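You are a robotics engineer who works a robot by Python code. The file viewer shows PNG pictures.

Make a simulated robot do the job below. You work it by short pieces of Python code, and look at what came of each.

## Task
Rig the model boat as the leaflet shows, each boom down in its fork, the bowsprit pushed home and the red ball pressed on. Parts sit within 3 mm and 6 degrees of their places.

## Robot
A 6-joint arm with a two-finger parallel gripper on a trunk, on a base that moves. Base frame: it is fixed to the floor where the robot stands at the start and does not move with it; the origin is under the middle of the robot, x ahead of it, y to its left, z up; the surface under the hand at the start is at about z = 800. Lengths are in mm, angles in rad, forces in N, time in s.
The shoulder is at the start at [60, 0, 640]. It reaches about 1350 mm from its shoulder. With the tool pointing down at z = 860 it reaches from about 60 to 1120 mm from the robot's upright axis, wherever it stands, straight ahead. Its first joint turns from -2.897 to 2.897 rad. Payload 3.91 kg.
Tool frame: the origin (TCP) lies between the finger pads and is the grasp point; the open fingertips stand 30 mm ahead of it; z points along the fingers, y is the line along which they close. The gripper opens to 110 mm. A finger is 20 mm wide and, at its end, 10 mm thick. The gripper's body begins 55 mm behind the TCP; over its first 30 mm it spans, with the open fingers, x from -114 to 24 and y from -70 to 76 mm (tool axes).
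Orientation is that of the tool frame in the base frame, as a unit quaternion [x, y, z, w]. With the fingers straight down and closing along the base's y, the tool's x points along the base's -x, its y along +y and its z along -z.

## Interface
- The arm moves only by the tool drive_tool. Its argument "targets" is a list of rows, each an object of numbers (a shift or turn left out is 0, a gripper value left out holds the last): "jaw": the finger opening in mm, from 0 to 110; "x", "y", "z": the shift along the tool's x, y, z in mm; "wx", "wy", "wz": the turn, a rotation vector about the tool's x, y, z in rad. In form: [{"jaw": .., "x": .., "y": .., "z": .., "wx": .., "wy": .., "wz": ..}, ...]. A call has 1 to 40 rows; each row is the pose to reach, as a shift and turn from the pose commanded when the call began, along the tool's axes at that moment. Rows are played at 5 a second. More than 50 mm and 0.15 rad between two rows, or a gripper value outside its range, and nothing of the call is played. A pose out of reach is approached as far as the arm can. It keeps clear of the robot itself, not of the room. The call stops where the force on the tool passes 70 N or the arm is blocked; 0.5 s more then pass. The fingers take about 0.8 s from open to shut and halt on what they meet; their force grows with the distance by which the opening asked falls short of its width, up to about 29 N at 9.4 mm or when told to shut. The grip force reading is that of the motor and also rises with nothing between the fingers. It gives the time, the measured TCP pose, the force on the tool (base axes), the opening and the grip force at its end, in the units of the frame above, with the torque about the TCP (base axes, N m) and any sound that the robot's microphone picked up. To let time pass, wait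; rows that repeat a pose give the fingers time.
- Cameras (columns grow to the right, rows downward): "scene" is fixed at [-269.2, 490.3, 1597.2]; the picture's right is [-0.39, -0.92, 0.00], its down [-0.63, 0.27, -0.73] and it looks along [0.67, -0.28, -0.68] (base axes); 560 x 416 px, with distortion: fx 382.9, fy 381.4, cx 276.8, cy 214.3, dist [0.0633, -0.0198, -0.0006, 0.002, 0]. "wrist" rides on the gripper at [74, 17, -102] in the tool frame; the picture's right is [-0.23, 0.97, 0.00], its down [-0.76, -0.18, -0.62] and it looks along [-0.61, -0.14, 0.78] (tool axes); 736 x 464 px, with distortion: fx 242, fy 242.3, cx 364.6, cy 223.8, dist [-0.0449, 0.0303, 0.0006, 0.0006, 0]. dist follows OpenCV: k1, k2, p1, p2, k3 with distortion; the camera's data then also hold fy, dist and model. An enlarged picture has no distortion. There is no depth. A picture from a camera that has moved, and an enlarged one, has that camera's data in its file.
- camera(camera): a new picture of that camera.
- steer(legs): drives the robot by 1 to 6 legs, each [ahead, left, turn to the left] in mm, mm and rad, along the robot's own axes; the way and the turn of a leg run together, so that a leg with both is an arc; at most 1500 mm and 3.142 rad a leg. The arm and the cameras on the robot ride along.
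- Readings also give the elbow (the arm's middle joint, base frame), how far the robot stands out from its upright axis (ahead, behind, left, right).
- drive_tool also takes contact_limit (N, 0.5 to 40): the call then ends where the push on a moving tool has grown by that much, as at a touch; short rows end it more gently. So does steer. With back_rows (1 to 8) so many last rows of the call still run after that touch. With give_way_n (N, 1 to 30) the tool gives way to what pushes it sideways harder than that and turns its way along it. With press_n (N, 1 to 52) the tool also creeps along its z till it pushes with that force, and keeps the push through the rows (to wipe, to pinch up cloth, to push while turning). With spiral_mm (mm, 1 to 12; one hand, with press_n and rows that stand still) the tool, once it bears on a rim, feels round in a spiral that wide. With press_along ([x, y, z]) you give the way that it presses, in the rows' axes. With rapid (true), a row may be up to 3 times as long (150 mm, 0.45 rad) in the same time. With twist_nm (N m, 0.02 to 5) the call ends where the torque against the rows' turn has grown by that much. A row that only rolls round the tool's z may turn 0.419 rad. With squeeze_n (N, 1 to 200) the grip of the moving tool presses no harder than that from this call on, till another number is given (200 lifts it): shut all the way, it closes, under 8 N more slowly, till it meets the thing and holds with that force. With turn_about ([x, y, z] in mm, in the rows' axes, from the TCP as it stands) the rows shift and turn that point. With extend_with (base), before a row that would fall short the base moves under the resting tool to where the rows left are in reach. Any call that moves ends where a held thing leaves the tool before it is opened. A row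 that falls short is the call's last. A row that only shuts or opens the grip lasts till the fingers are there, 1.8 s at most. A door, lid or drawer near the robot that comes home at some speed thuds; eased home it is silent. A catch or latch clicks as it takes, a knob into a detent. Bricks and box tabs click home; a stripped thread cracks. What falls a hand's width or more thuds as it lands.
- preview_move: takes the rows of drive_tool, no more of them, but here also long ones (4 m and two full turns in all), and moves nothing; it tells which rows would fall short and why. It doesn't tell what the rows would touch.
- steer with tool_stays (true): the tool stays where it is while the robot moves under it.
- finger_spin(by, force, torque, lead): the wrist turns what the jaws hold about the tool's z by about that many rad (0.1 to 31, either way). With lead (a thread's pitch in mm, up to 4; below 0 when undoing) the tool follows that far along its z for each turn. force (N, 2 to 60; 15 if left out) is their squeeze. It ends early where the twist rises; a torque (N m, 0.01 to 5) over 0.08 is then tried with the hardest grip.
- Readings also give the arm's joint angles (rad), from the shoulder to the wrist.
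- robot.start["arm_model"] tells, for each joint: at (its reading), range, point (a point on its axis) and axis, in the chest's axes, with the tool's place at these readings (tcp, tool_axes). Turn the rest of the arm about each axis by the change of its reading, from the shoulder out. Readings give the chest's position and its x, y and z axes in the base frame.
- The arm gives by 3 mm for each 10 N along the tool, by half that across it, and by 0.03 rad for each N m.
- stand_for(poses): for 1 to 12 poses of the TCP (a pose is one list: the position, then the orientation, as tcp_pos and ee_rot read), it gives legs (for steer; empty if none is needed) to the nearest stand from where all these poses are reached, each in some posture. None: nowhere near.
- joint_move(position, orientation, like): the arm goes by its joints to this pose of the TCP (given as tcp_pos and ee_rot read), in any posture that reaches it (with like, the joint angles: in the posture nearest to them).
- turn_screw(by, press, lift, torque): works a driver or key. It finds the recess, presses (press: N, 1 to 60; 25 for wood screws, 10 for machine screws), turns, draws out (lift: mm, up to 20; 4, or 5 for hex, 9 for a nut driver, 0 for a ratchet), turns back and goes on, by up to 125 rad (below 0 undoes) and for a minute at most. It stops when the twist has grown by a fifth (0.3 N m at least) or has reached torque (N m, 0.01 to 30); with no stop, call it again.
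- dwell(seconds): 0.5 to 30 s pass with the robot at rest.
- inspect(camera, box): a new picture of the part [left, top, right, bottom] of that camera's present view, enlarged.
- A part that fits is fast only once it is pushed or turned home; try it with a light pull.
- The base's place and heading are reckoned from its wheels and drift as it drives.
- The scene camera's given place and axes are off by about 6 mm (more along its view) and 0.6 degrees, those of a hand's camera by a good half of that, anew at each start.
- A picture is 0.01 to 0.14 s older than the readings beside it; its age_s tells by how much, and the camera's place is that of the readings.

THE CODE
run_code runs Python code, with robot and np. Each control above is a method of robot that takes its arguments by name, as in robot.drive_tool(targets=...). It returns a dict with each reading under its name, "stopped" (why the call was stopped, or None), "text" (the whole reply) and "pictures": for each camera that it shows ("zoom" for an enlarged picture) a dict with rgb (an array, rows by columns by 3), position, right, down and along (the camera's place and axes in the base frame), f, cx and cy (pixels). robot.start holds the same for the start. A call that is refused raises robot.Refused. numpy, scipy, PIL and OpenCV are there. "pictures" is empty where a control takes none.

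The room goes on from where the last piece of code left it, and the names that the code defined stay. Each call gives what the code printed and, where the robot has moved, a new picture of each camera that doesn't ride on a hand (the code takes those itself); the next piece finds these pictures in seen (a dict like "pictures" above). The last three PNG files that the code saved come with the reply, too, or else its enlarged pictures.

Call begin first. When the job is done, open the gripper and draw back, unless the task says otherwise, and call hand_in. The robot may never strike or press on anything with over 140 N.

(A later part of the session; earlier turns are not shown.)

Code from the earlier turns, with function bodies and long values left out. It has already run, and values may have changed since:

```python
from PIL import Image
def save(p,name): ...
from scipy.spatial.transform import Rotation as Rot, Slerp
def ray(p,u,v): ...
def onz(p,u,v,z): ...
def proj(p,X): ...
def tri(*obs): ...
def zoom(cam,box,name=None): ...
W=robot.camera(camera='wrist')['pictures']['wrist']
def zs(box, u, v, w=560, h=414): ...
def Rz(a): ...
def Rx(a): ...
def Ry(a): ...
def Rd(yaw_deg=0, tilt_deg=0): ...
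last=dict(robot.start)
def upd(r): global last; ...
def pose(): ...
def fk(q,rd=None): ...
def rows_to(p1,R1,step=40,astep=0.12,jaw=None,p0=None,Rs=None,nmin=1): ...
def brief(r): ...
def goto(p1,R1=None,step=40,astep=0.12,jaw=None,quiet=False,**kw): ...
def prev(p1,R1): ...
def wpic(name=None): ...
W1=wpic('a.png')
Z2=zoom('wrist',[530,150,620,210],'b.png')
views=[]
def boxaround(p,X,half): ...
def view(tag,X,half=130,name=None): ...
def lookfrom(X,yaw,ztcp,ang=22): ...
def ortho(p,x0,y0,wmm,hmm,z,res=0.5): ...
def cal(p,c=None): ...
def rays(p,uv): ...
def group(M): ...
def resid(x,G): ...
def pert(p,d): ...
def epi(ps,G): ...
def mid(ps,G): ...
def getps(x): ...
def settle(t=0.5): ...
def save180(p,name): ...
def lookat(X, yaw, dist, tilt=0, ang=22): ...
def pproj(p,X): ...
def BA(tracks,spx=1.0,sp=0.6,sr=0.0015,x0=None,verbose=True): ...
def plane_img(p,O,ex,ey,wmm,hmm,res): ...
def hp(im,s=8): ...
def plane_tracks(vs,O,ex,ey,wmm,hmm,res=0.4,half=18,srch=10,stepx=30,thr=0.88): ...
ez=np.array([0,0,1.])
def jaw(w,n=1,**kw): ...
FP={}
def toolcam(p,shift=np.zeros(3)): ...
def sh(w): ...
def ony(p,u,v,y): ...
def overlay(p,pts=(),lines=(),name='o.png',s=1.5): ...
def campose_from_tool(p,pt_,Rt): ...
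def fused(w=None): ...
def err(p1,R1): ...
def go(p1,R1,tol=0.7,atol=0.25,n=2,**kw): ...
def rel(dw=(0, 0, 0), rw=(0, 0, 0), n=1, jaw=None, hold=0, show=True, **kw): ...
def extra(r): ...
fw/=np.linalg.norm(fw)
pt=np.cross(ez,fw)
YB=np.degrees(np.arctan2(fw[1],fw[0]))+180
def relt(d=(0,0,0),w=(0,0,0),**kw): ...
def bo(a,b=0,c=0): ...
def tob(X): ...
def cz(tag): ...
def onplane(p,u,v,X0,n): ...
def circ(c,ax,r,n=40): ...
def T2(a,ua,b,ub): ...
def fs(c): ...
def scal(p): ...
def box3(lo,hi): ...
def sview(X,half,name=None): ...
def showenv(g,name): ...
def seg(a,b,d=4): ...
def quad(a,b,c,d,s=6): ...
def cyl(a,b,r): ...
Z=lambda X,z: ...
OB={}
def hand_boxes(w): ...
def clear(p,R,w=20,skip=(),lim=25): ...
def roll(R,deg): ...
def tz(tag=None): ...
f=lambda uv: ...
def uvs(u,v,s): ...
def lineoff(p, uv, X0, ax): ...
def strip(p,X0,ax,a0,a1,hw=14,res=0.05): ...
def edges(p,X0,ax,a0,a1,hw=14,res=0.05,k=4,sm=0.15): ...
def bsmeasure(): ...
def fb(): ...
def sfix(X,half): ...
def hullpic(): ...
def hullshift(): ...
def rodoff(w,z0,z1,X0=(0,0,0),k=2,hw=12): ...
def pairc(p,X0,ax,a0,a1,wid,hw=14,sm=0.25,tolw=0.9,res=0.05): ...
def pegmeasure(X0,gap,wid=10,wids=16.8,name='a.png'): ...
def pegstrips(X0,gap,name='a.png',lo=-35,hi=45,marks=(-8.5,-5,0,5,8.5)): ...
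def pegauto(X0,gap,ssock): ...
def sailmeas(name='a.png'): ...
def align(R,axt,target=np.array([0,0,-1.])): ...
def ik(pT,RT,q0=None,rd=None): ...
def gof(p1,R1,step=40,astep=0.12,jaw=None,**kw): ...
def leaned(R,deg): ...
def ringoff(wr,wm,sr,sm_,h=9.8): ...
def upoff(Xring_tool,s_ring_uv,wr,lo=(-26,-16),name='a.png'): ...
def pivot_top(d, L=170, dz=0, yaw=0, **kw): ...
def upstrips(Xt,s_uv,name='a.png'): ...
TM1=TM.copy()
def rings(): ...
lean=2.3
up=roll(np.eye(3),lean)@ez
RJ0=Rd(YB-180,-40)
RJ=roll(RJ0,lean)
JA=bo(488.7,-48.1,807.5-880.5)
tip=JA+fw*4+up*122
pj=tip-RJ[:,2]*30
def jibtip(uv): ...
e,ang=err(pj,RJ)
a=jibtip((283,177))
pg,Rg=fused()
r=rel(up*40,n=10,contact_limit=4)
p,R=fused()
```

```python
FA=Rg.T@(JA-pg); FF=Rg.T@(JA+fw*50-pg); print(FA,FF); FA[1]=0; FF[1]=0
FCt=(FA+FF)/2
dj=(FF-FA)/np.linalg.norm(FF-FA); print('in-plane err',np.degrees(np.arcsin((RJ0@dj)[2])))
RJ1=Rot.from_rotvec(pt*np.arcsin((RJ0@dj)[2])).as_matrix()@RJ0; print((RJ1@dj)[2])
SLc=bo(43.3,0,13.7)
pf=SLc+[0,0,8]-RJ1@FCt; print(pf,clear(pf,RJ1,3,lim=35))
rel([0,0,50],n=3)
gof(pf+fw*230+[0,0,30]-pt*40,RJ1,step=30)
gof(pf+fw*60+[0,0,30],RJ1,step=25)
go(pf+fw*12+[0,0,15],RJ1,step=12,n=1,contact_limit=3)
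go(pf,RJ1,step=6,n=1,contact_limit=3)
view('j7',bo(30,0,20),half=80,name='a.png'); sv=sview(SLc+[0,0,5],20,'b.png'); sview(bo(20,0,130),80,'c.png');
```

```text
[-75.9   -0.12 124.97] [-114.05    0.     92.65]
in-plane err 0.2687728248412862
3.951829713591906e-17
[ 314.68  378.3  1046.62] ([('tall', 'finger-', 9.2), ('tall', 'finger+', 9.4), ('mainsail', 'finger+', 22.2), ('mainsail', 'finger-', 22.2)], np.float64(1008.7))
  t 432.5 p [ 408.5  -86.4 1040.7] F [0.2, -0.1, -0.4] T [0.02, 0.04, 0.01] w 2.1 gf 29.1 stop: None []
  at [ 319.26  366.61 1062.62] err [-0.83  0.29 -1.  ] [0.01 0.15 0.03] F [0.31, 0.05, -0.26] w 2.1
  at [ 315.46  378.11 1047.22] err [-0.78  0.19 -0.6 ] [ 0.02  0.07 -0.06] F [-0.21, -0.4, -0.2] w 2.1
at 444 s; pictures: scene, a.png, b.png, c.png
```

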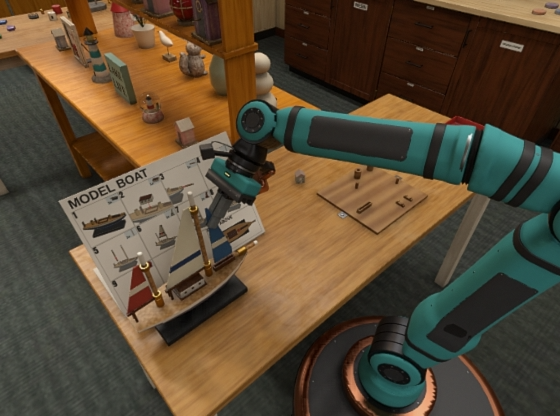

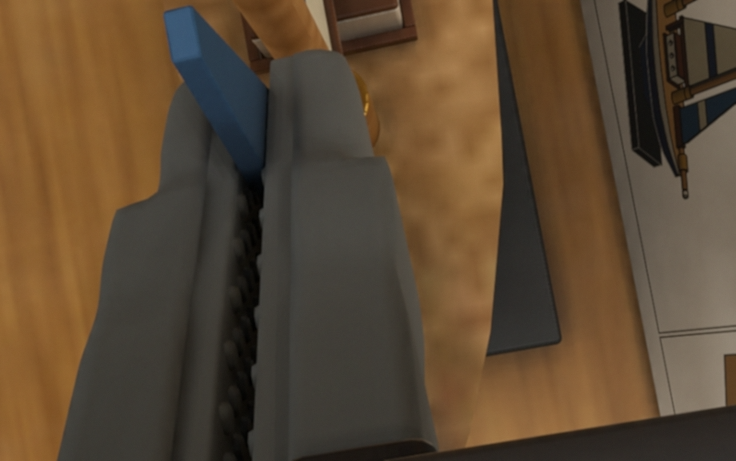

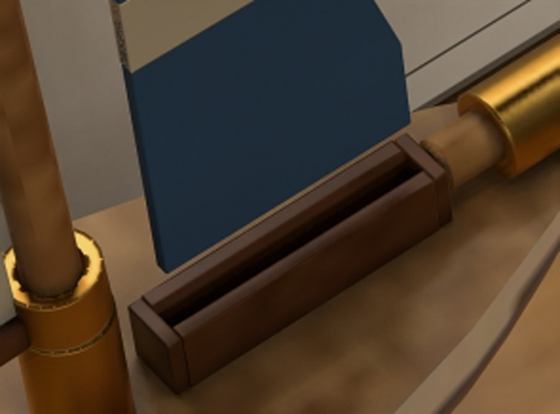

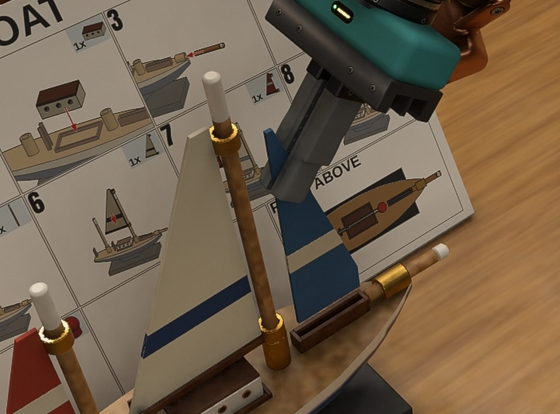

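```python
def slotmeas(uvA,uvF):
    p,R=fused()
    print('by pose',tob(p+R@FA),tob(p+R@FF))
    for uv,Xt in((uvA,FA),(uvF,FF)):
        zp=(p+R@Xt)[2]
        print(' on b=-1.5',tob(onplane(sv,*uv,bo(0,-1.5),pt)),' at pose z',tob(onz(sv,*uv,zp)))
for zt_s in (13.5,14.5,16):
    print(zt_s,[tob(onz(sv,*uv,880.5+zt_s))[:2] for uv in [(129,304),(169,349),(408,135),(446,173),(143,296),(396,141)]])
print('base near corners',tob(onz(sv,177,393,880.5)),tob(onz(sv,454,216,880.5)))
slotmeas((167,273),(410,123))
```

```text
13.5 [array([14.25,  5.94]), array([13.83, -6.28]), array([70.96,  5.26]), array([70.74, -5.85]), array([16.96,  5.82]), array([68.62,  5.52])]
14.5 [array([13.88,  5.18]), array([13.45, -7.02]), array([70.5 ,  4.51]), array([70.28, -6.59]), array([16.58,  5.06]), array([68.16,  4.77])]
16 [array([13.32,  4.05]), array([12.89, -8.13]), array([69.81,  3.37]), array([69.59, -7.7 ]), array([16.01,  3.93]), array([67.48,  3.63])]
base near corners [14.59 -4.88  0.  ] [72.15 -4.53  0.  ]
by pose [18.83  0.81 22.29] [68.83  0.86 22.32]
 on b=-1.5 [18.27 -1.5  25.05]  at pose z [19.35  0.6  22.29]
 on b=-1.5 [67.54 -1.5  24.99]  at pose z [68.76  0.53 22.32]
at 444 s; pictures: none, as the robot has not moved
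```

```python
def slotpic(name='a.png'):
    global sv
    sv=sview(SLc+[0,0,3],17); p,R=fused(); print('by pose',tob(p+R@FA),tob(p+R@FF),'F',fb(),last['wrist_torque'])
    im,m=plane_img(sv,bo(5,-1.7,35),fw,-ez,76,40,0.07); im=im.copy()
    for a in (16.9,68.6): im[::6,int((a-5)/0.07)]=(0,255,255)
    im[int((35-13.3)/0.07),::6]=(0,255,255)
    Image.fromarray(im).save(name)
r=rel(fw*-0.7+pt*-1.1+ez*-7,n=5,contact_limit=1.5); settle(); slotpic(); save(sv,'b.png')
```

```text
t 445.2 p [ 313.9  378.3 1040.5] F [0.4, -0.2, -0.1] T [0.0, 0.04, -0.03] w 2.1 gf 29.0 stop: None []
by pose [17.41  0.56 15.7 ] [67.41  0.64 15.72] F [-0.27  0.14 -0.09] [0.02, 0.02, 0.02]
at 446 s; pictures: scene, a.png, b.png
```

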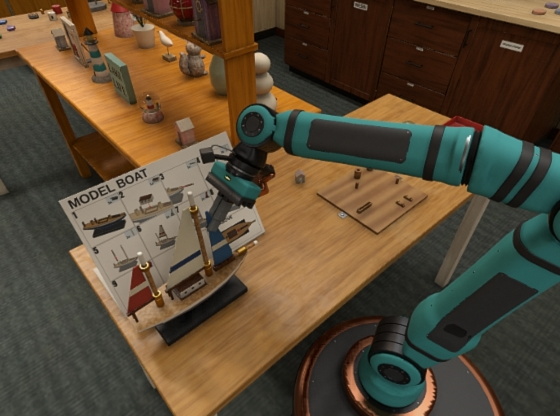

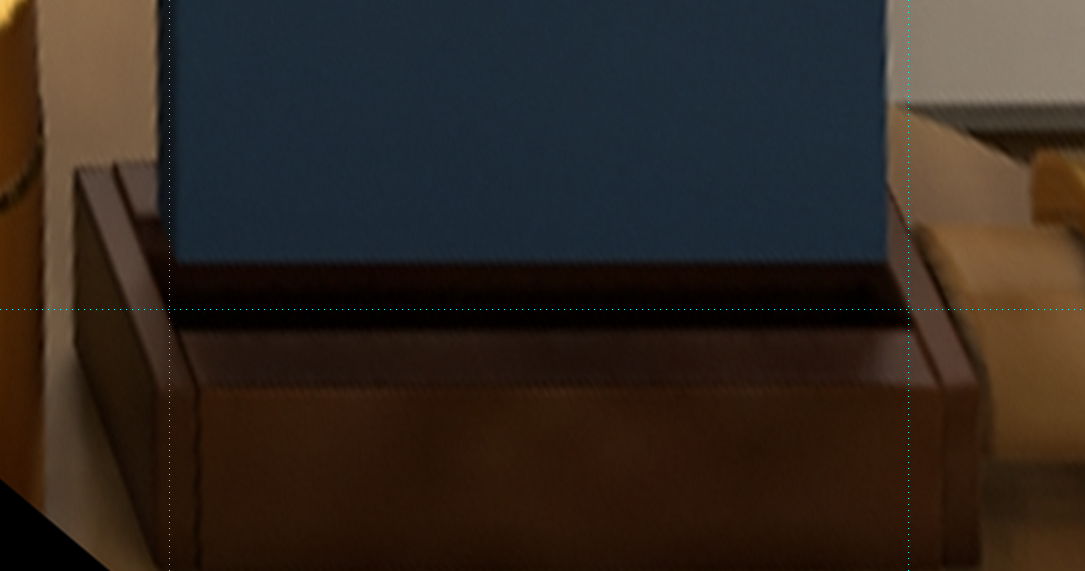

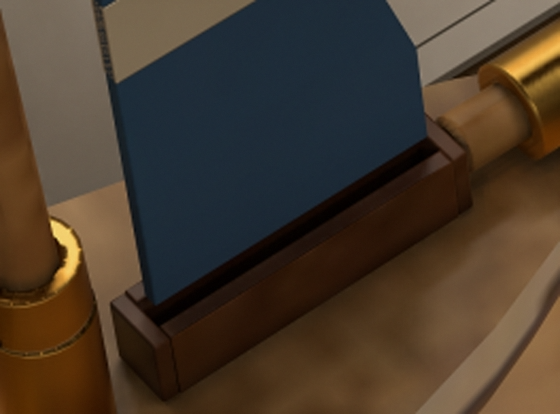

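```python
r=rel(fw*0.5+ez*-1,n=2,contact_limit=1.5)
r=rel(ez*-6,n=8,contact_limit=1.5); settle(); slotpic()
```

```text
t 446.3 p [ 313.9  378.1 1040.5] F [-1.6, 0.4, -0.5] T [0.01, 0.0, 0.0] w 2.1 gf 29.4 stop: None []
  t 447.7 p [ 314.2  377.5 1038.3] F [-0.2, -0.6, 0.0] T [0.02, -0.01, 0.01] w 2.1 gf 29.1 stop: stopped in row 5: the force on the tool changed by as much as was asked; the commanded pose now lies on the row's line, as far along as the tool got []
by pose [19.37 -0.68 13.21] [69.37 -0.64 13.32] F [-0.08 -0.31 -0.17] [0.02, 0.01, 0.04]
at 448 s; pictures: scene, a.png
```

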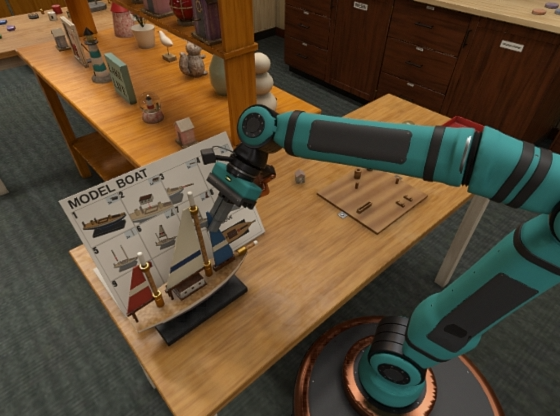

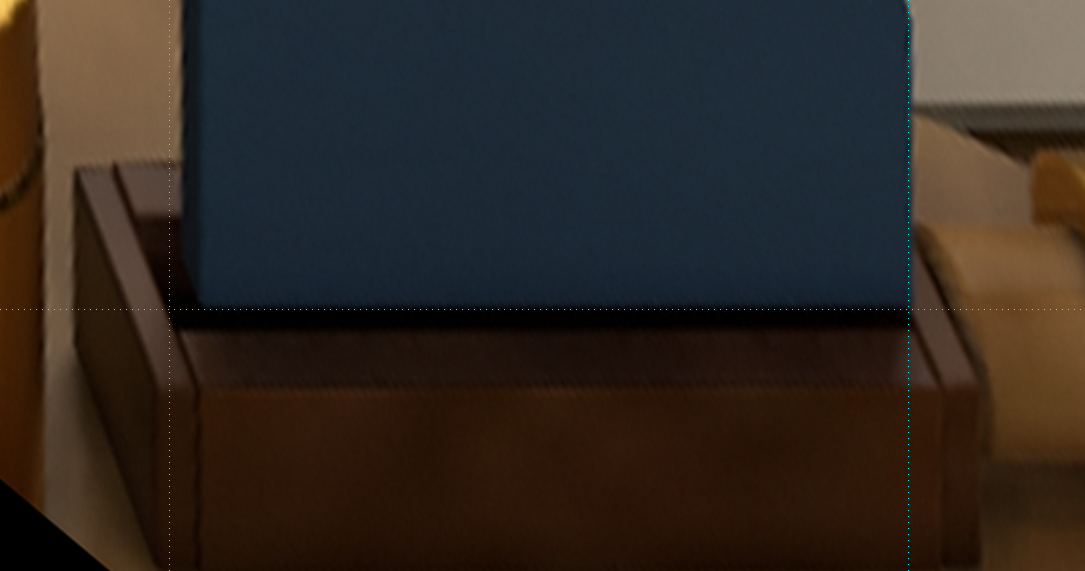

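```python
r=rel(fw*-1.0+ez*0.3,n=2); settle(); slotpic()
```

```text
t 448.9 p [ 312.6  378.7 1037.3] F [0.9, 0.6, 0.3] T [0.03, 0.0, 0.02] w 2.1 gf 29.4 stop: None []
by pose [17.53 -1.28 12.3 ] [67.53 -1.25 12.4 ] F [-0.22 -0.35  0.03] [0.02, 0.0, 0.01]
at 449 s; pictures: scene, a.png
```

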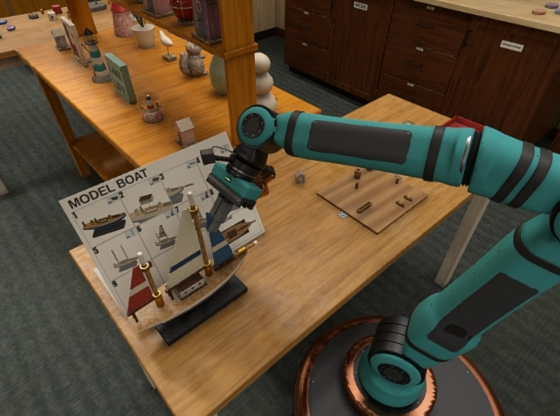

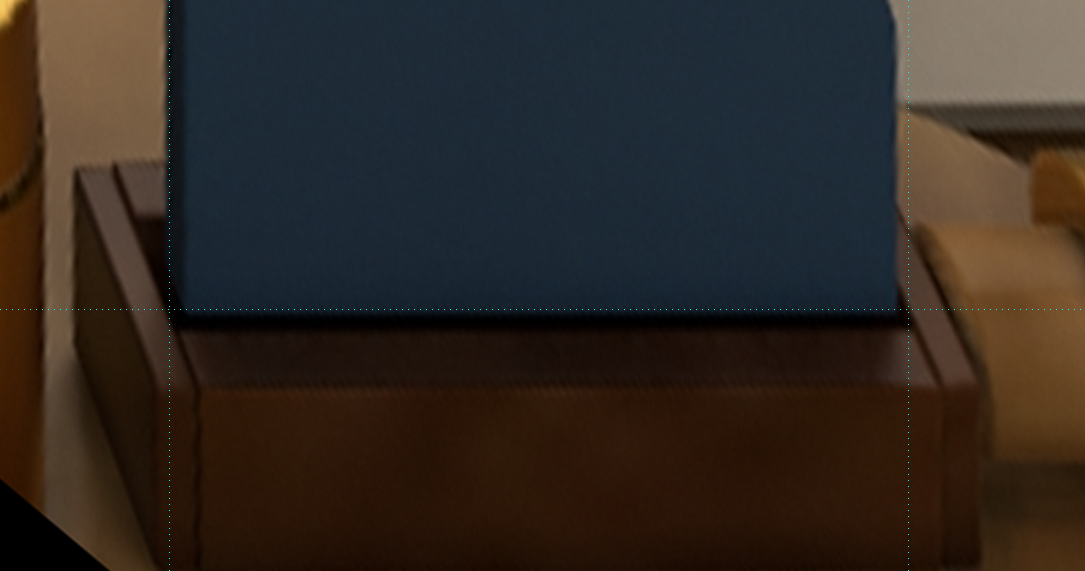

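```python
r=rel(ez*-5,n=7,contact_limit=1.8); settle(); slotpic('b.png')
if not r['stopped']:
    r=rel(ez*-11,n=12,contact_limit=2.5); settle(); slotpic()
```

```text
t 450.9 p [ 312.5  378.4 1034.2] F [1.1, -0.4, 0.8] T [0.06, -0.07, 0.0] w 2.1 gf 28.5 stop: None []
by pose [17.36 -0.81  9.08] [67.36 -0.81  9.1 ] F [0.18 0.75 0.31] [0.0, -0.09, 0.03]
  t 454.3 p [ 313.6  378.1 1025.2] F [1.1, 0.2, 0.4] T [0.03, -0.09, 0.01] w 2.1 gf 29.0 stop: stopped in row 12: the force on the tool changed by as much as was asked; the commanded pose now lies on the row's line, as far along as the tool got []
by pose [17.96 -0.49 -1.19] [67.96 -0.52 -1.16] F [-0.04  0.07  0.01] [0.01, 0.01, 0.02]
at 455 s; pictures: scene, b.png, a.png
```

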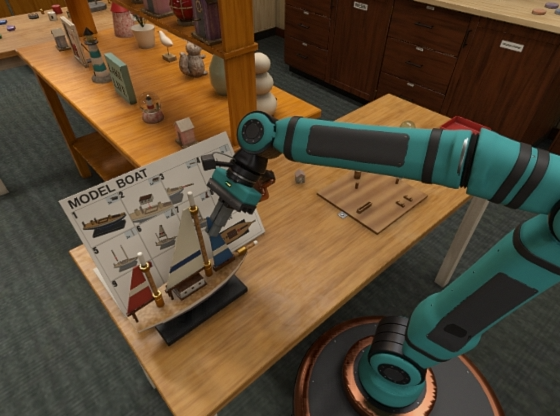

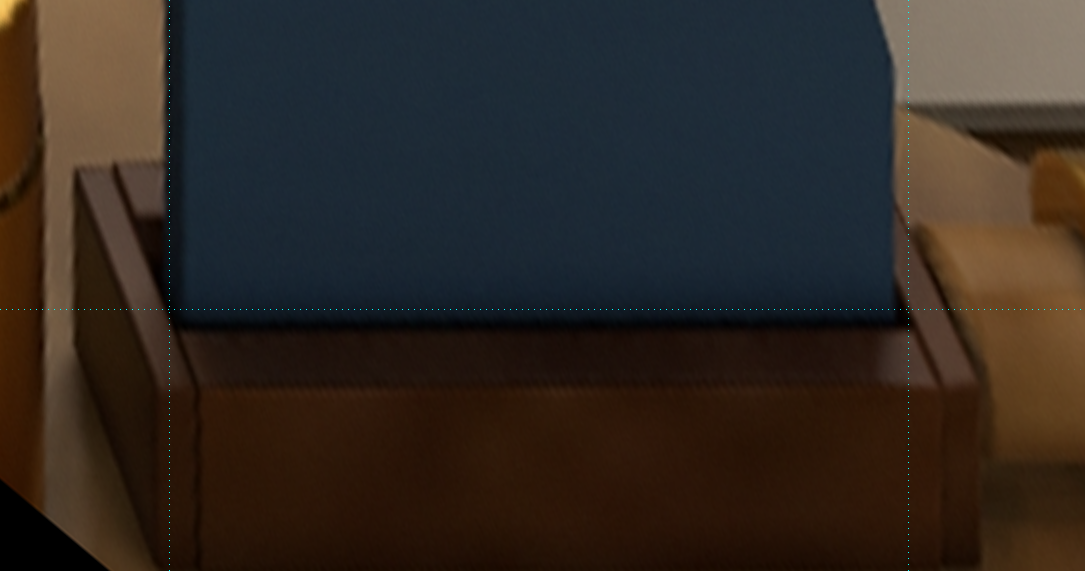

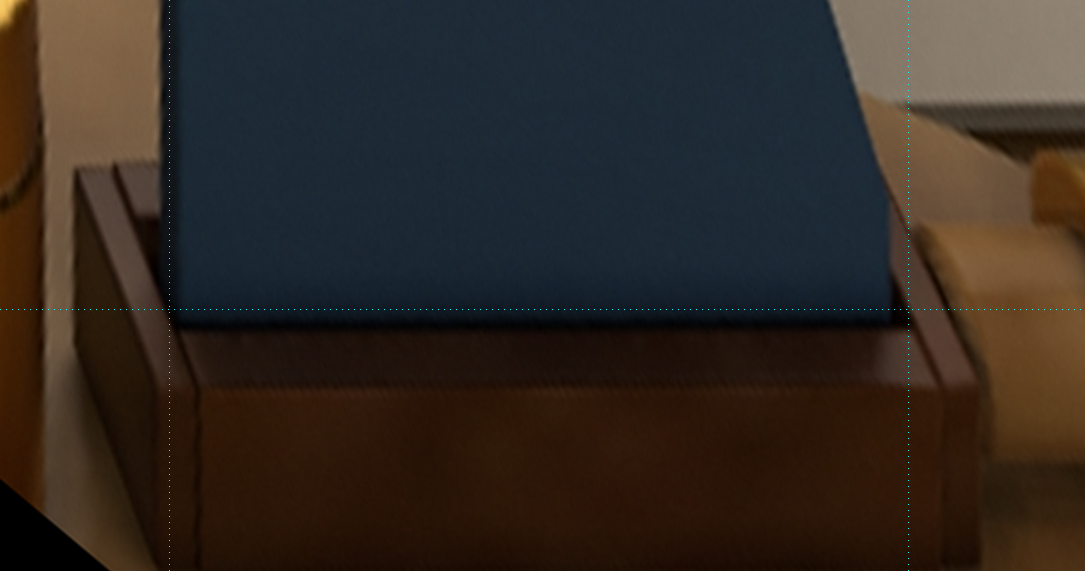

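```python
r=upd(robot.drive_tool(targets=[dict(jaw=float(j)) for j in (6,9,13,18,24,24)])); settle()
r=relt([0,0,-45],n=6,contact_limit=2); settle()
view('j8',bo(22,0,150),half=80,name='a.png')
rel(fw*70+ez*40,n=4); settle()
view('j9',bo(22,0,100),half=100,name='b.png'); sv=sview(bo(-20,0,120),85,'c.png')
```

```text
t 458.9 p [ 323.4  350.5 1059. ] F [0.5, -0.2, 0.0] T [0.01, 0.02, 0.01] w 23.8 gf 0.2 stop: None []
  t 460.8 p [ 345.4  283.8 1099.5] F [0.4, 0.2, 0.4] T [0.01, -0.03, 0.0] w 23.8 gf 0.0 stop: None []
at 461 s; pictures: scene, a.png, b.png, c.png
```

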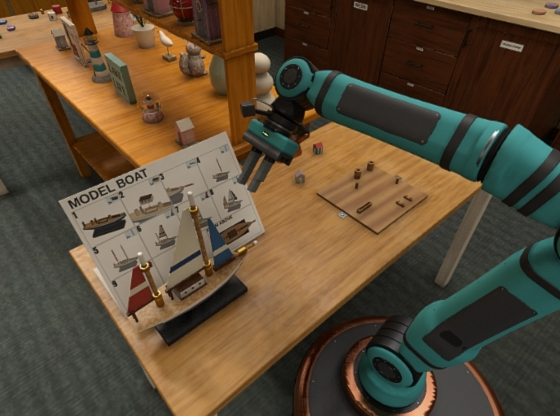

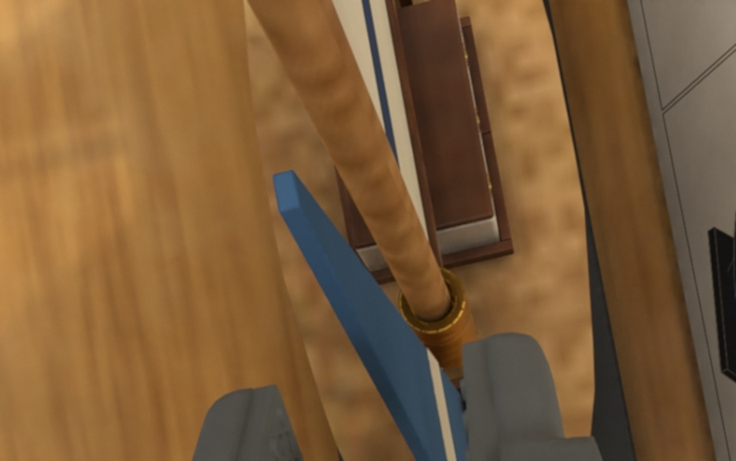

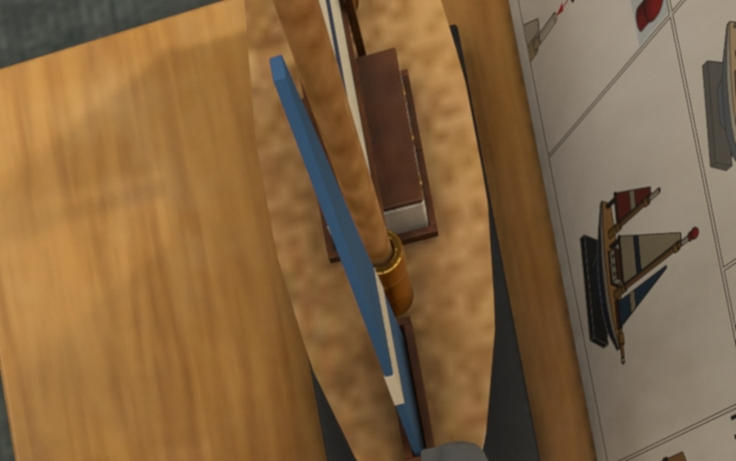

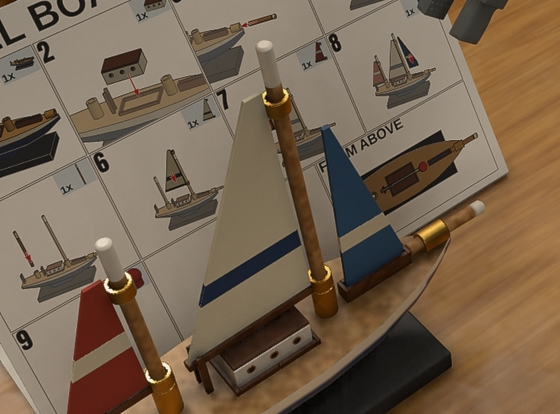

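```python
X,e=tri((cz('j8'),286,190),(cz('j9'),279,68),(sv,326,127)); print('jib tip',tob(X),e)
OB['jib']=quad(bo(18,0,0),bo(68,0,20),bo(23,0,171),bo(18,0,171))
BL=tri((cal(W),720,70),(cal(W1),576,183),(cal(FP[0][0]),307,396))[0]; print(BL,tob(BL))
BL=np.array([BL[0],BL[1],812])
def armclear(q):
    _,_,pts=fk(q); out=[]
    for nm,a,b in(('upper',pts[1],pts[3]),('fore',pts[3],pts[5])):
        Sg=seg(a,b,10)
        out.append((nm,min((round(float(np.linalg.norm(P[:,None]-Sg[None],axis=2).min())),on) for on,P in OB.items())))
    return out
for t in (30,35):
    RK=Rd(YB,t); pk_=BL-RK[:,2]*25; q=ik(pk_,RK,[-0.3,0.2,0,1.7,0,1.2,-1.5])[0]
    print(t,clear(pk_,RK,36,lim=50),q,armclear(q))
RK=Rd(YB,33)
pv=BL-RK[:,2]*170; print(pv,clear(pv,RK,36,lim=80))
gof([420,130,1150],Rd(0,0),jaw=36,step=30)
gof([560,60,1120],Rd(YB,15),step=30)
go(pv,RK,n=1,step=25); print(last['joint angles'])
view('ball1',BL,half=62,name='a.png'); save(views[-1]['w'],'b.png')
```

```text
jib tip [ 20.24  -3.55 170.07] [0.3, 1.27, 1.08]
[682.93 213.65 812.67] [312.6  298.4  -67.83]
30 ([('leaflet', 'copper', 15.7)], np.float64(802.7)) [-0.16  0.19  0.    1.84  0.55  1.25 -1.95] [('upper', (357, 'deck')), ('fore', (180, 'leaflet'))]
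35 ([('leaflet', 'copper', 27.2)], np.float64(802.2)) [-0.13  0.2   0.    1.85  0.63  1.28 -2.  ] [('upper', (356, 'deck')), ('fore', (193, 'leaflet'))]
[711.85 125.69 954.57] ([], np.float64(924.0))
  at [711.38 124.76 955.72] err [ 0.47  0.93 -1.14] [ 0.02 -0.1   0.12] F [0.08, -0.05, 0.46] w 36.3
[-0.028, 0.159, 0.0, 1.655, 0.552, 1.517, -1.944]
at 472 s; pictures: scene, a.png, b.png
```

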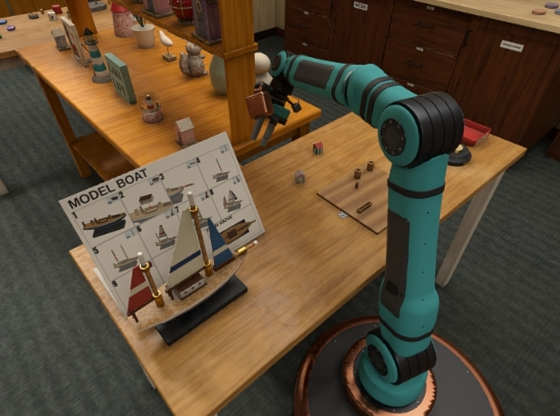

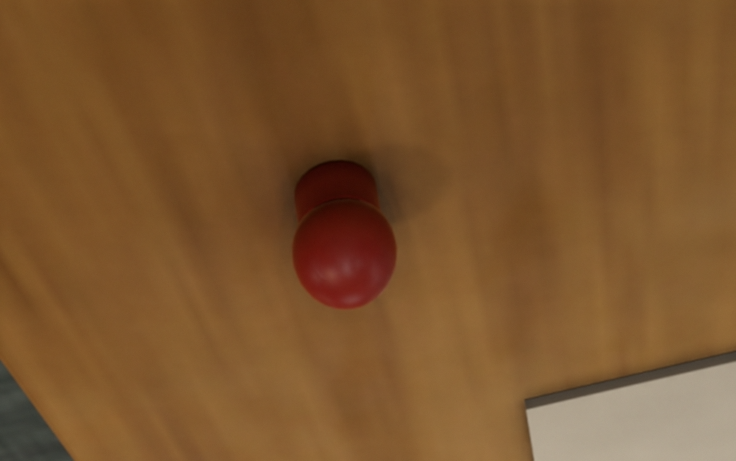

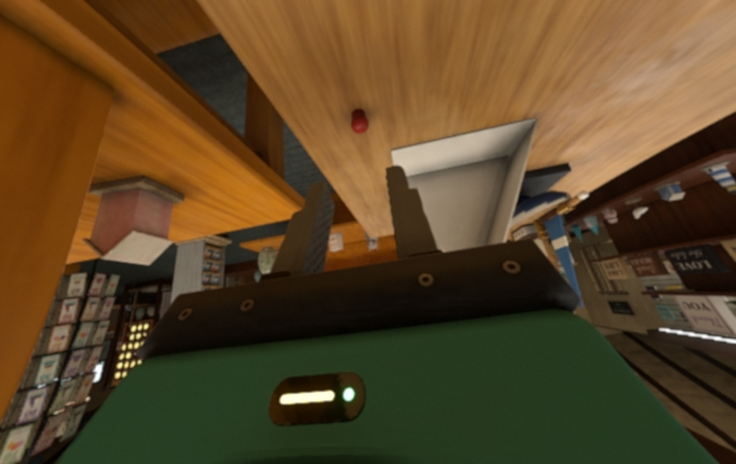

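```python
cb=cz('ball1')
X,e=tri((cb,345,253),(cal(W),720,70),(cal(W1),576,183),(cal(Z2),391,257),(cal(FP[0][0]),307,396)); print(X,e)
for zt0 in (797.5,799): 
    F0=onz(cb,335,195,zt0); print('foot',F0,onplane(cb,345,253,F0,fw))
BL=X.copy()
print('stand corner',tob(onz(cb,526,400,803)))
go(BL-RK[:,2]*85,RK,n=1,step=15,contact_limit=3)
view('ball2',BL,half=62,name='a.png')
```

```text
[683.37 214.42 813.14] [1.22, 1.65, 0.84, 1.63, 0.48]
foot [683.58 217.9  797.5 ] [683.37 217.83 811.55]
foot [683.92 216.34 799.  ] [683.7  216.27 812.95]
stand corner [236.89 270.4  -77.5 ]
  at [698.07 170.43 885.63] err [-0.24  0.01 -1.2 ] [-0.22  0.59  0.1 ] F [-0.29, -0.04, -0.19] w 36.3
at 478 s; pictures: scene, a.png
```

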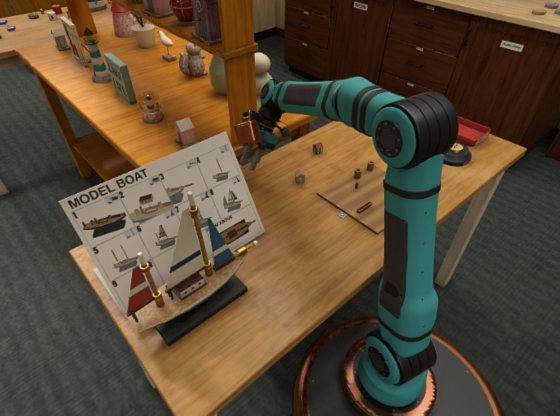

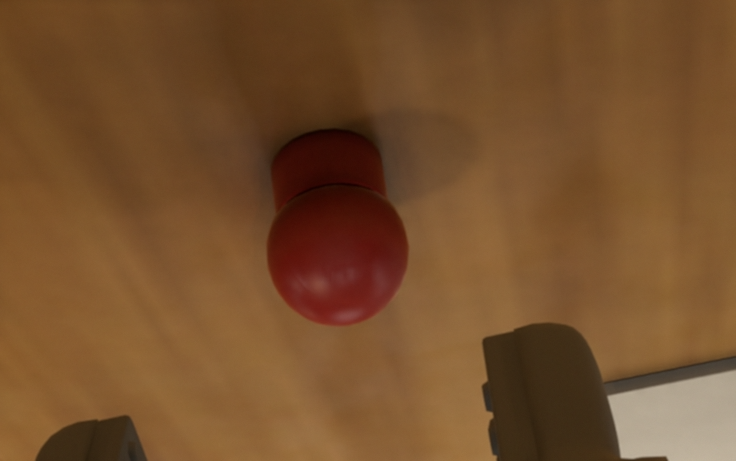

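```python
p,R=fused(); cb2=campose_from_tool(views[-1]['z'],p,R)
def sph(c,uvl,uvr,r):
    o,d1=ray(c,*uvl); _,d2=ray(c,*uvr); th=np.arccos(d1@d2)/2; d=(d1+d2)/np.linalg.norm(d1+d2); return o+d*r/np.sin(th)
print(sph(cb2,(267,254),(408.5,254),10),sph(cb,(293,253),(396.5,253),10))
X,e=tri((cb2,338,254),(cb,345,253),(cal(W),720,70),(cal(Z2),391,257),(cal(FP[0][0]),307,396)); print(X,e)
o,d=ray(cb2,338,254); BL=o+d*((X-o)@d); print(BL)
def ballmodel(c,X,hc,rc,ax=ez):
    d=X-c['position']; d/=np.linalg.norm(d); return [circ(X,d,10),circ(X-ax*hc,ax,rc)]
overlay(cb2,[],ballmodel(cb2,BL,15,8.2),'a.png',1.3);
print(clear(BL-RK[:,2]*24.5,RK,32,lim=40))
```

```text
[682.69 218.76 811.87] [682.75 220.92 808.78]
[683.3  214.54 813.7 ] [0.95, 0.9, 2.1, 1.17, 0.8]
[683.35 215.09 814.47]
([('leaflet', 'copper', 21.1)], np.float64(804.4))
at 478 s; pictures: a.png
```

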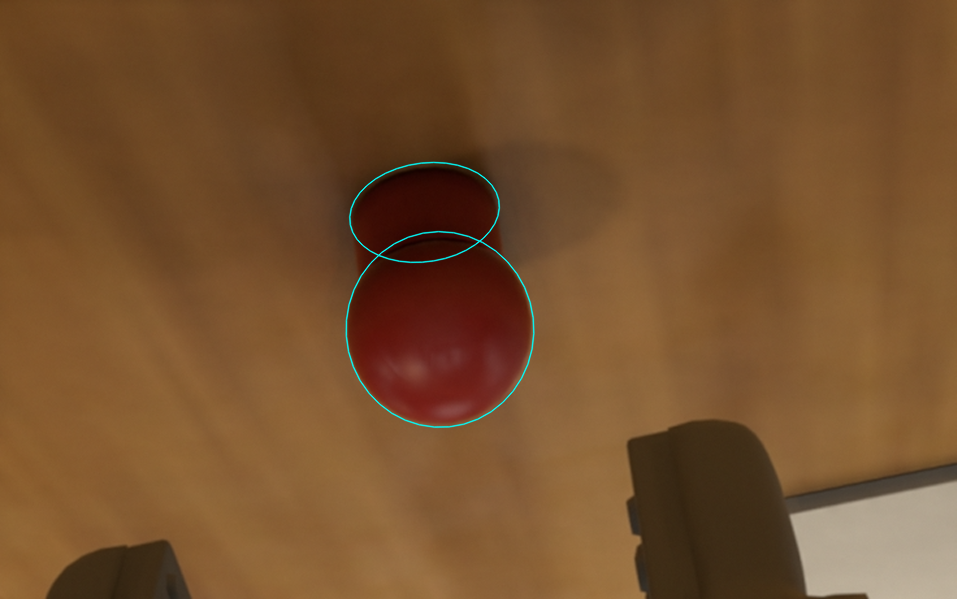

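```python
BL=np.array([683.2,216.2,813.6])
pk_=BL-RK[:,2]*24
gof(pk_-RK[:,2]*20,RK,step=8,contact_limit=2); settle()
e,a=err(pk_,RK); print(e,a)
rel(e,a*0.5,n=8,contact_limit=1.5); settle(); p,R=fused(); print(R.T@(BL-p),err(pk_,RK)[1])
view('ball3',BL,half=62)
overlay(campose_from_tool(views[-1]['z'],p,R),[p+R@[0,0,24]],ballmodel(campose_from_tool(views[-1]['z'],p,R),BL,15.5,8.2),'a.png',1.3);
```

```text
[ -3.68  11.85 -16.66] [-0.02 -0.18  0.06]
  t 482.7 p [688.4 203.  834.6] F [-0.7, 0.3, -0.1] T [0.02, 0.02, 0.0] w 36.3 gf 0.0 stop: None []
[-0.15  0.88 25.29] [ 0.11 -0.26 -0.42]
at 483 s; pictures: scene, a.png
```

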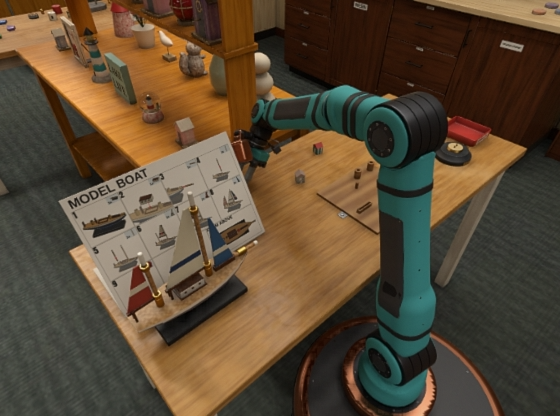

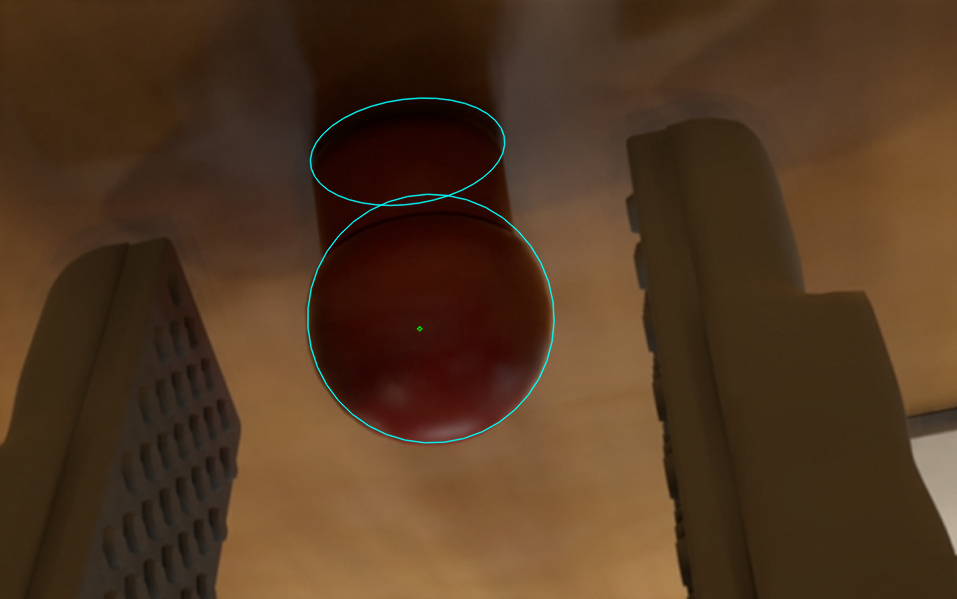

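```python
relt([0,0.6,1.5],n=2,contact_limit=1.5); settle()
r=jaw(0,1,squeeze_n=25); extra(r); settle(); brief(last); print(last['mean force']); pg,Rg=fused(); print(Rg.T@(BL-pg))
view('ball4',BL,half=62,name='a.png')
assert 16<last['grip_width']<22
r=rel([0,0,10],n=3,contact_limit=4)
r=relt([0,0,-130],n=7); settle(); brief(last); p,R=fused()
view('ball5',p+R@Rg.T@(BL-pg),half=62,name='b.png')
```

```text
t 484.1 p [687.1 204.3 834. ] F [0.3, -0.5, -0.5] T [0.02, 0.02, 0.02] w 36.3 gf 0.0 stop: None []
   >> ['mean force: [0.33, 0.05, 0.33]']
  t 486.4 p [686.8 204.2 834.3] F [0.7, 0.7, 0.4] T [0.01, -0.01, -0.05] w 18.3 gf 23.0 stop: None []
[0.37, 0.14, 0.73]
[ 0.8  -0.28 24.65]
  t 487.5 p [686.4 203.6 843.4] F [-0.2, 0.1, -0.4] T [0.02, 0.0, -0.01] w 18.3 gf 22.9 stop: None []
  t 489.3 p [707.7 135.  952.2] F [0.0, 0.0, -0.2] T [0.02, 0.0, 0.01] w 18.3 gf 22.7 stop: None []
  t 489.8 p [707.8 134.7 952.1] F [-2.0, 0.0, 0.0] T [0.0, 0.0, -0.01] w 18.3 gf 22.7 stop: None []
at 490 s; pictures: scene, a.png, b.png
```

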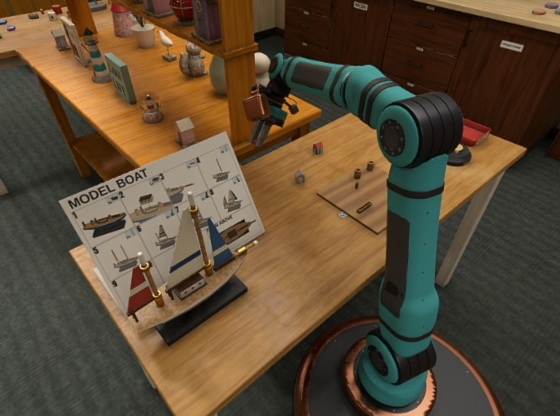

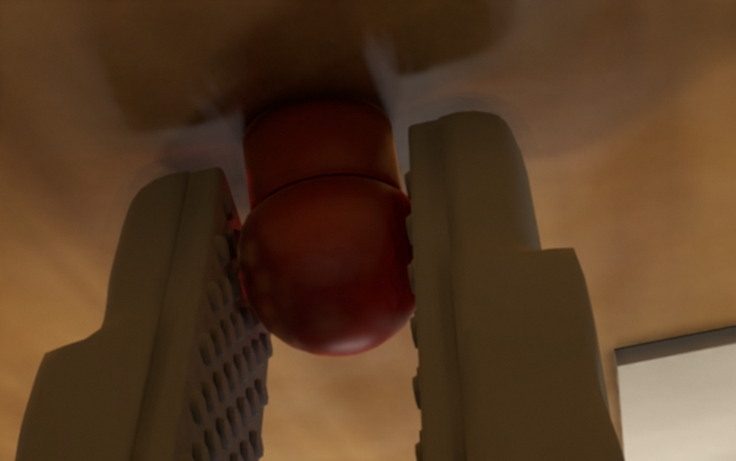

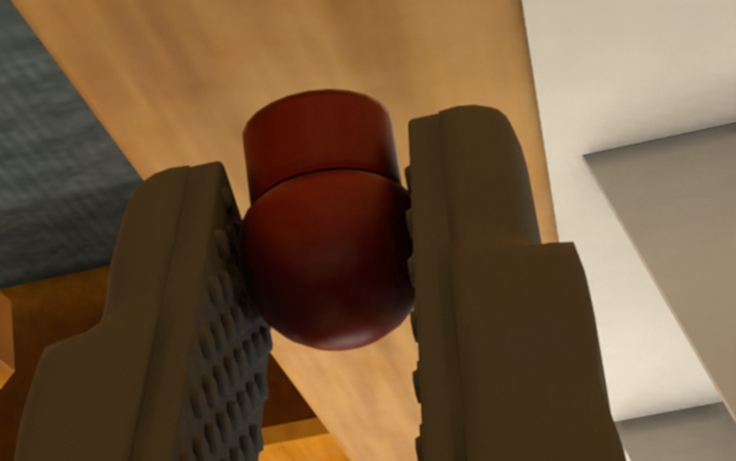

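```python
BT=Rg.T@(BL-pg); BT[1]=0; bax=Rg.T@-ez; CBt=BT+bax*14.5
RK2=align(RK,bax); print(np.degrees(Rot.from_matrix(RK2@RK.T).as_rotvec()))
gof([600,40,1120],RK2,step=30)
gof([450,180,1195],RK2,step=30); settle()
st=sview(bo(0,0,243),16,'a.png')
pb=TM1+[0,0,16]-RK2@CBt; print(pb,ik(pb,RK2)[0],clear(pb-[0,0,25],RK2,19,skip=('tall',),lim=40))
gof(pb+fw*50+[0,0,10],RK2,step=25); settle()
view('top1',TM1,half=62,name='b.png')
```

```text
[-0.09  0.32  0.  ]
[ 307.36  405.18 1180.81] [-0.81 -0.28  0.    1.7   0.51  1.45 -1.07] ([('mainsail', 'finger+', 30.2), ('mainsail', 'finger-', 30.9)], np.float64(1125.1))
at 498 s; pictures: scene, a.png, b.png
```

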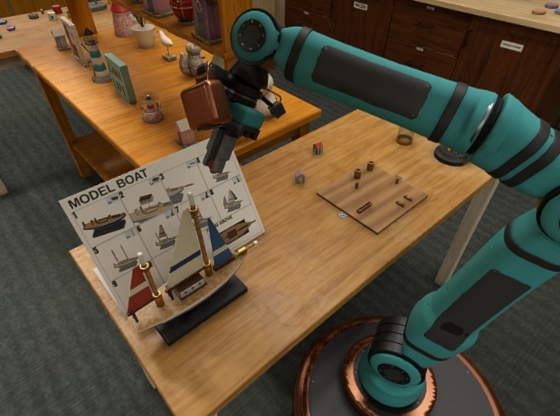

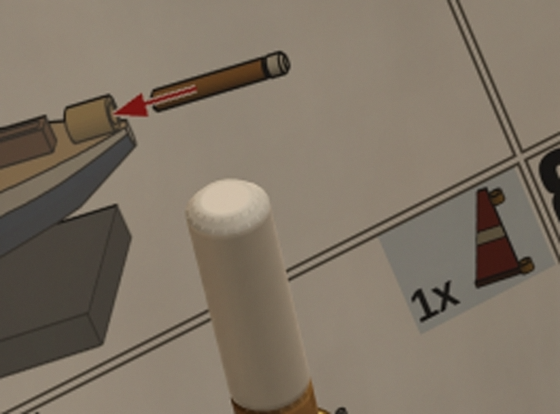

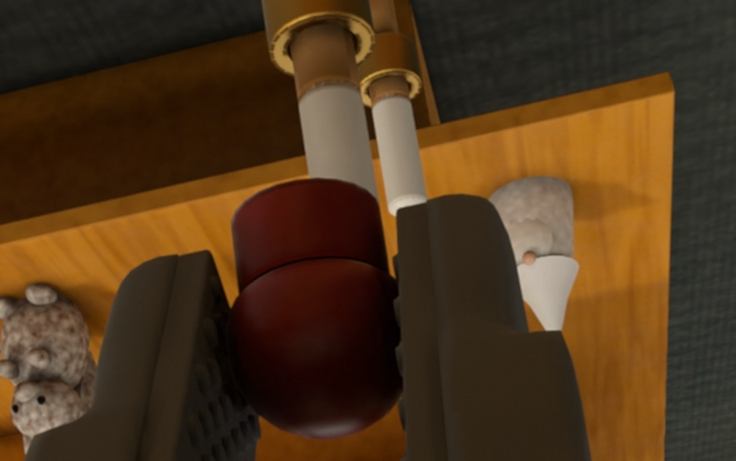

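```python
ct=cz('top1')
o,d=ray(st,227,199); Xs=o+d*(1129.8-o[2])/d[2]; print('scene',tob(Xs))
a,wa,n=pairc(ct,Xs,ez,-22,-16,10.2,sm=.15); print(a,wa,n@fw,n@pt)
# put on the scene ray where the wrist sees the mast's axis
Xt=o+d*(((Xs+n*a)-o)@n)/(d@n); print(tob(Xt))
TM2=Z((Xs+Xt)/2,1129.3)
mdir=(TM2-bo(0,0,0)); mdir/=np.linalg.norm(mdir); print('lean deg',np.degrees(np.arccos(mdir[2])))
RK3=align(RK,bax,-mdir)
pb=TM2+mdir*10-RK3@CBt
go(pb,RK3,n=2,step=8,contact_limit=2)
view('top2',TM2+[0,0,8],half=62,name='a.png'); sv=sview(TM2+[0,0,10],20,'b.png')
```

```text
scene [ -6.94   0.61 249.3 ]
-0.3249999999999993 10.05 -0.1188697234180286 -0.9929098593802569
[ -6.8    0.92 249.03]
lean deg 1.5917397042919523
  at [ 303.75  412.73 1176.83] err [ 0.5  0.6 -1.6] [0.03 0.4  0.3 ] F [0.23, -0.27, -0.06] w 18.3
at 504 s; pictures: scene, a.png, b.png
```

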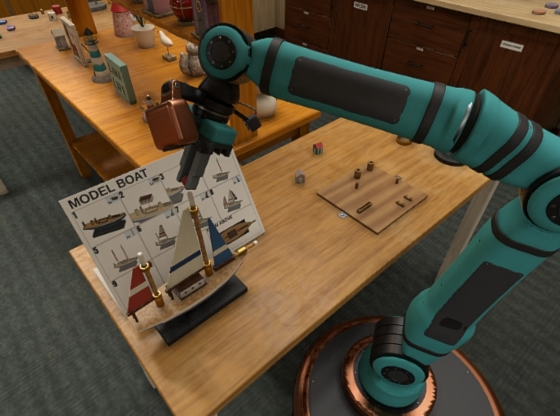

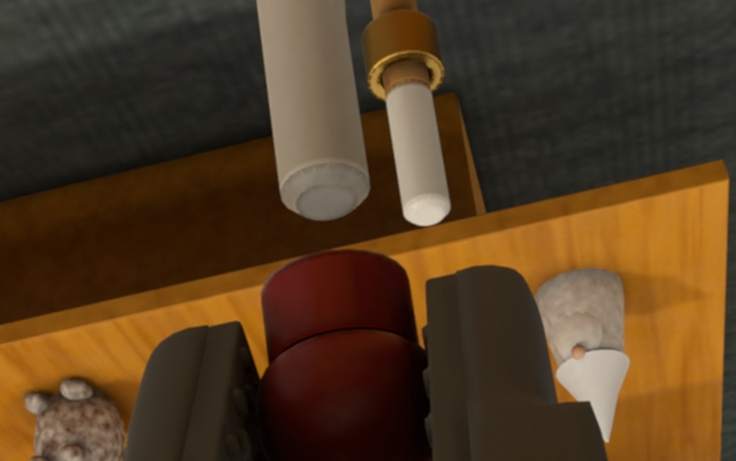

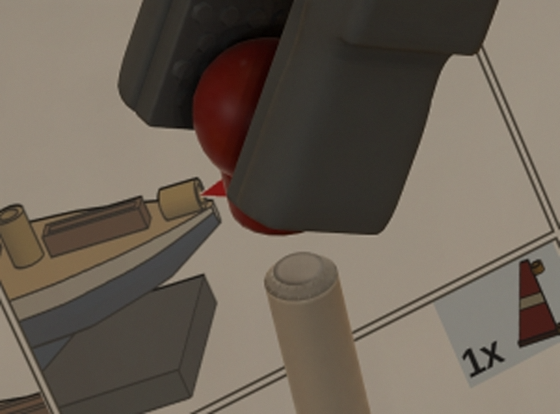

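```python
def ballstrips(name='a.png'):
    global sv
    view('top',TM2+[0,0,8],half=62); sv=sview(TM2+[0,0,10],20); ims=[]; p,R=fused()
    print('collar by pose rel. mast top',tob(p+R@CBt)-tob(TM2),'F',fb())
    for c in (cal(views[-1]['z']),sv):
        a,wa,n=pairc(c,TM2,mdir,-20,-12,10.1,sm=.15,tolw=0.6); print(' mast %.2f w %.1f n %.2f %.2f'%(a,wa,n@fw,n@pt))
        im=strip(c,TM2,mdir,-25,50,res=0.08)[0].copy()
        for o_,col in((-5,(0,255,255)),(5,(0,255,255)),(-8.2,(0,255,0)),(8.2,(0,255,0)),(-10,(255,255,0)),(10,(255,255,0))): im[int(round((o_+a+14)/0.08)),::8]=col
        ims.append(np.clip(255*(im/255.)**0.7,0,255).astype(np.uint8))
    Image.fromarray(np.vstack(ims)).save(name)
ballstrips()
```

```text
collar by pose rel. mast top [ 0.23 -0.33 11.56] F [ 0.33  0.13 -0.06]
 mast -0.35 w 10.0 n -0.16 -0.99
 mast 0.30 w 9.8 n -0.92 0.40
at 504 s; pictures: a.png
```

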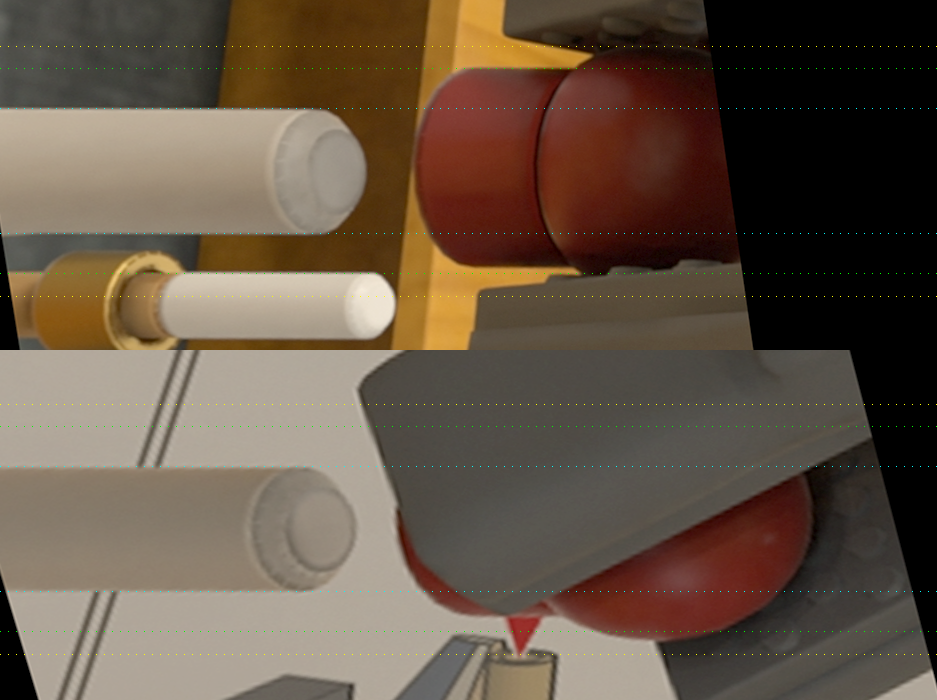

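```python
rel(fw*-0.8+pt*-0.15-mdir*8,n=5,contact_limit=1.5); settle(); ballstrips()
```

```text
t 505.2 p [ 303.7  412.7 1170. ] F [0.4, -0.7, 0.7] T [0.01, -0.02, 0.01] w 18.3 gf 23.1 stop: None []
collar by pose rel. mast top [-0.03  0.04  4.21] F [ 0.04 -0.17 -0.18]
 mast 0.20 w 10.0 n -0.16 -0.99
 mast 0.30 w 9.8 n -0.92 0.40
at 506 s; pictures: scene, a.png
```

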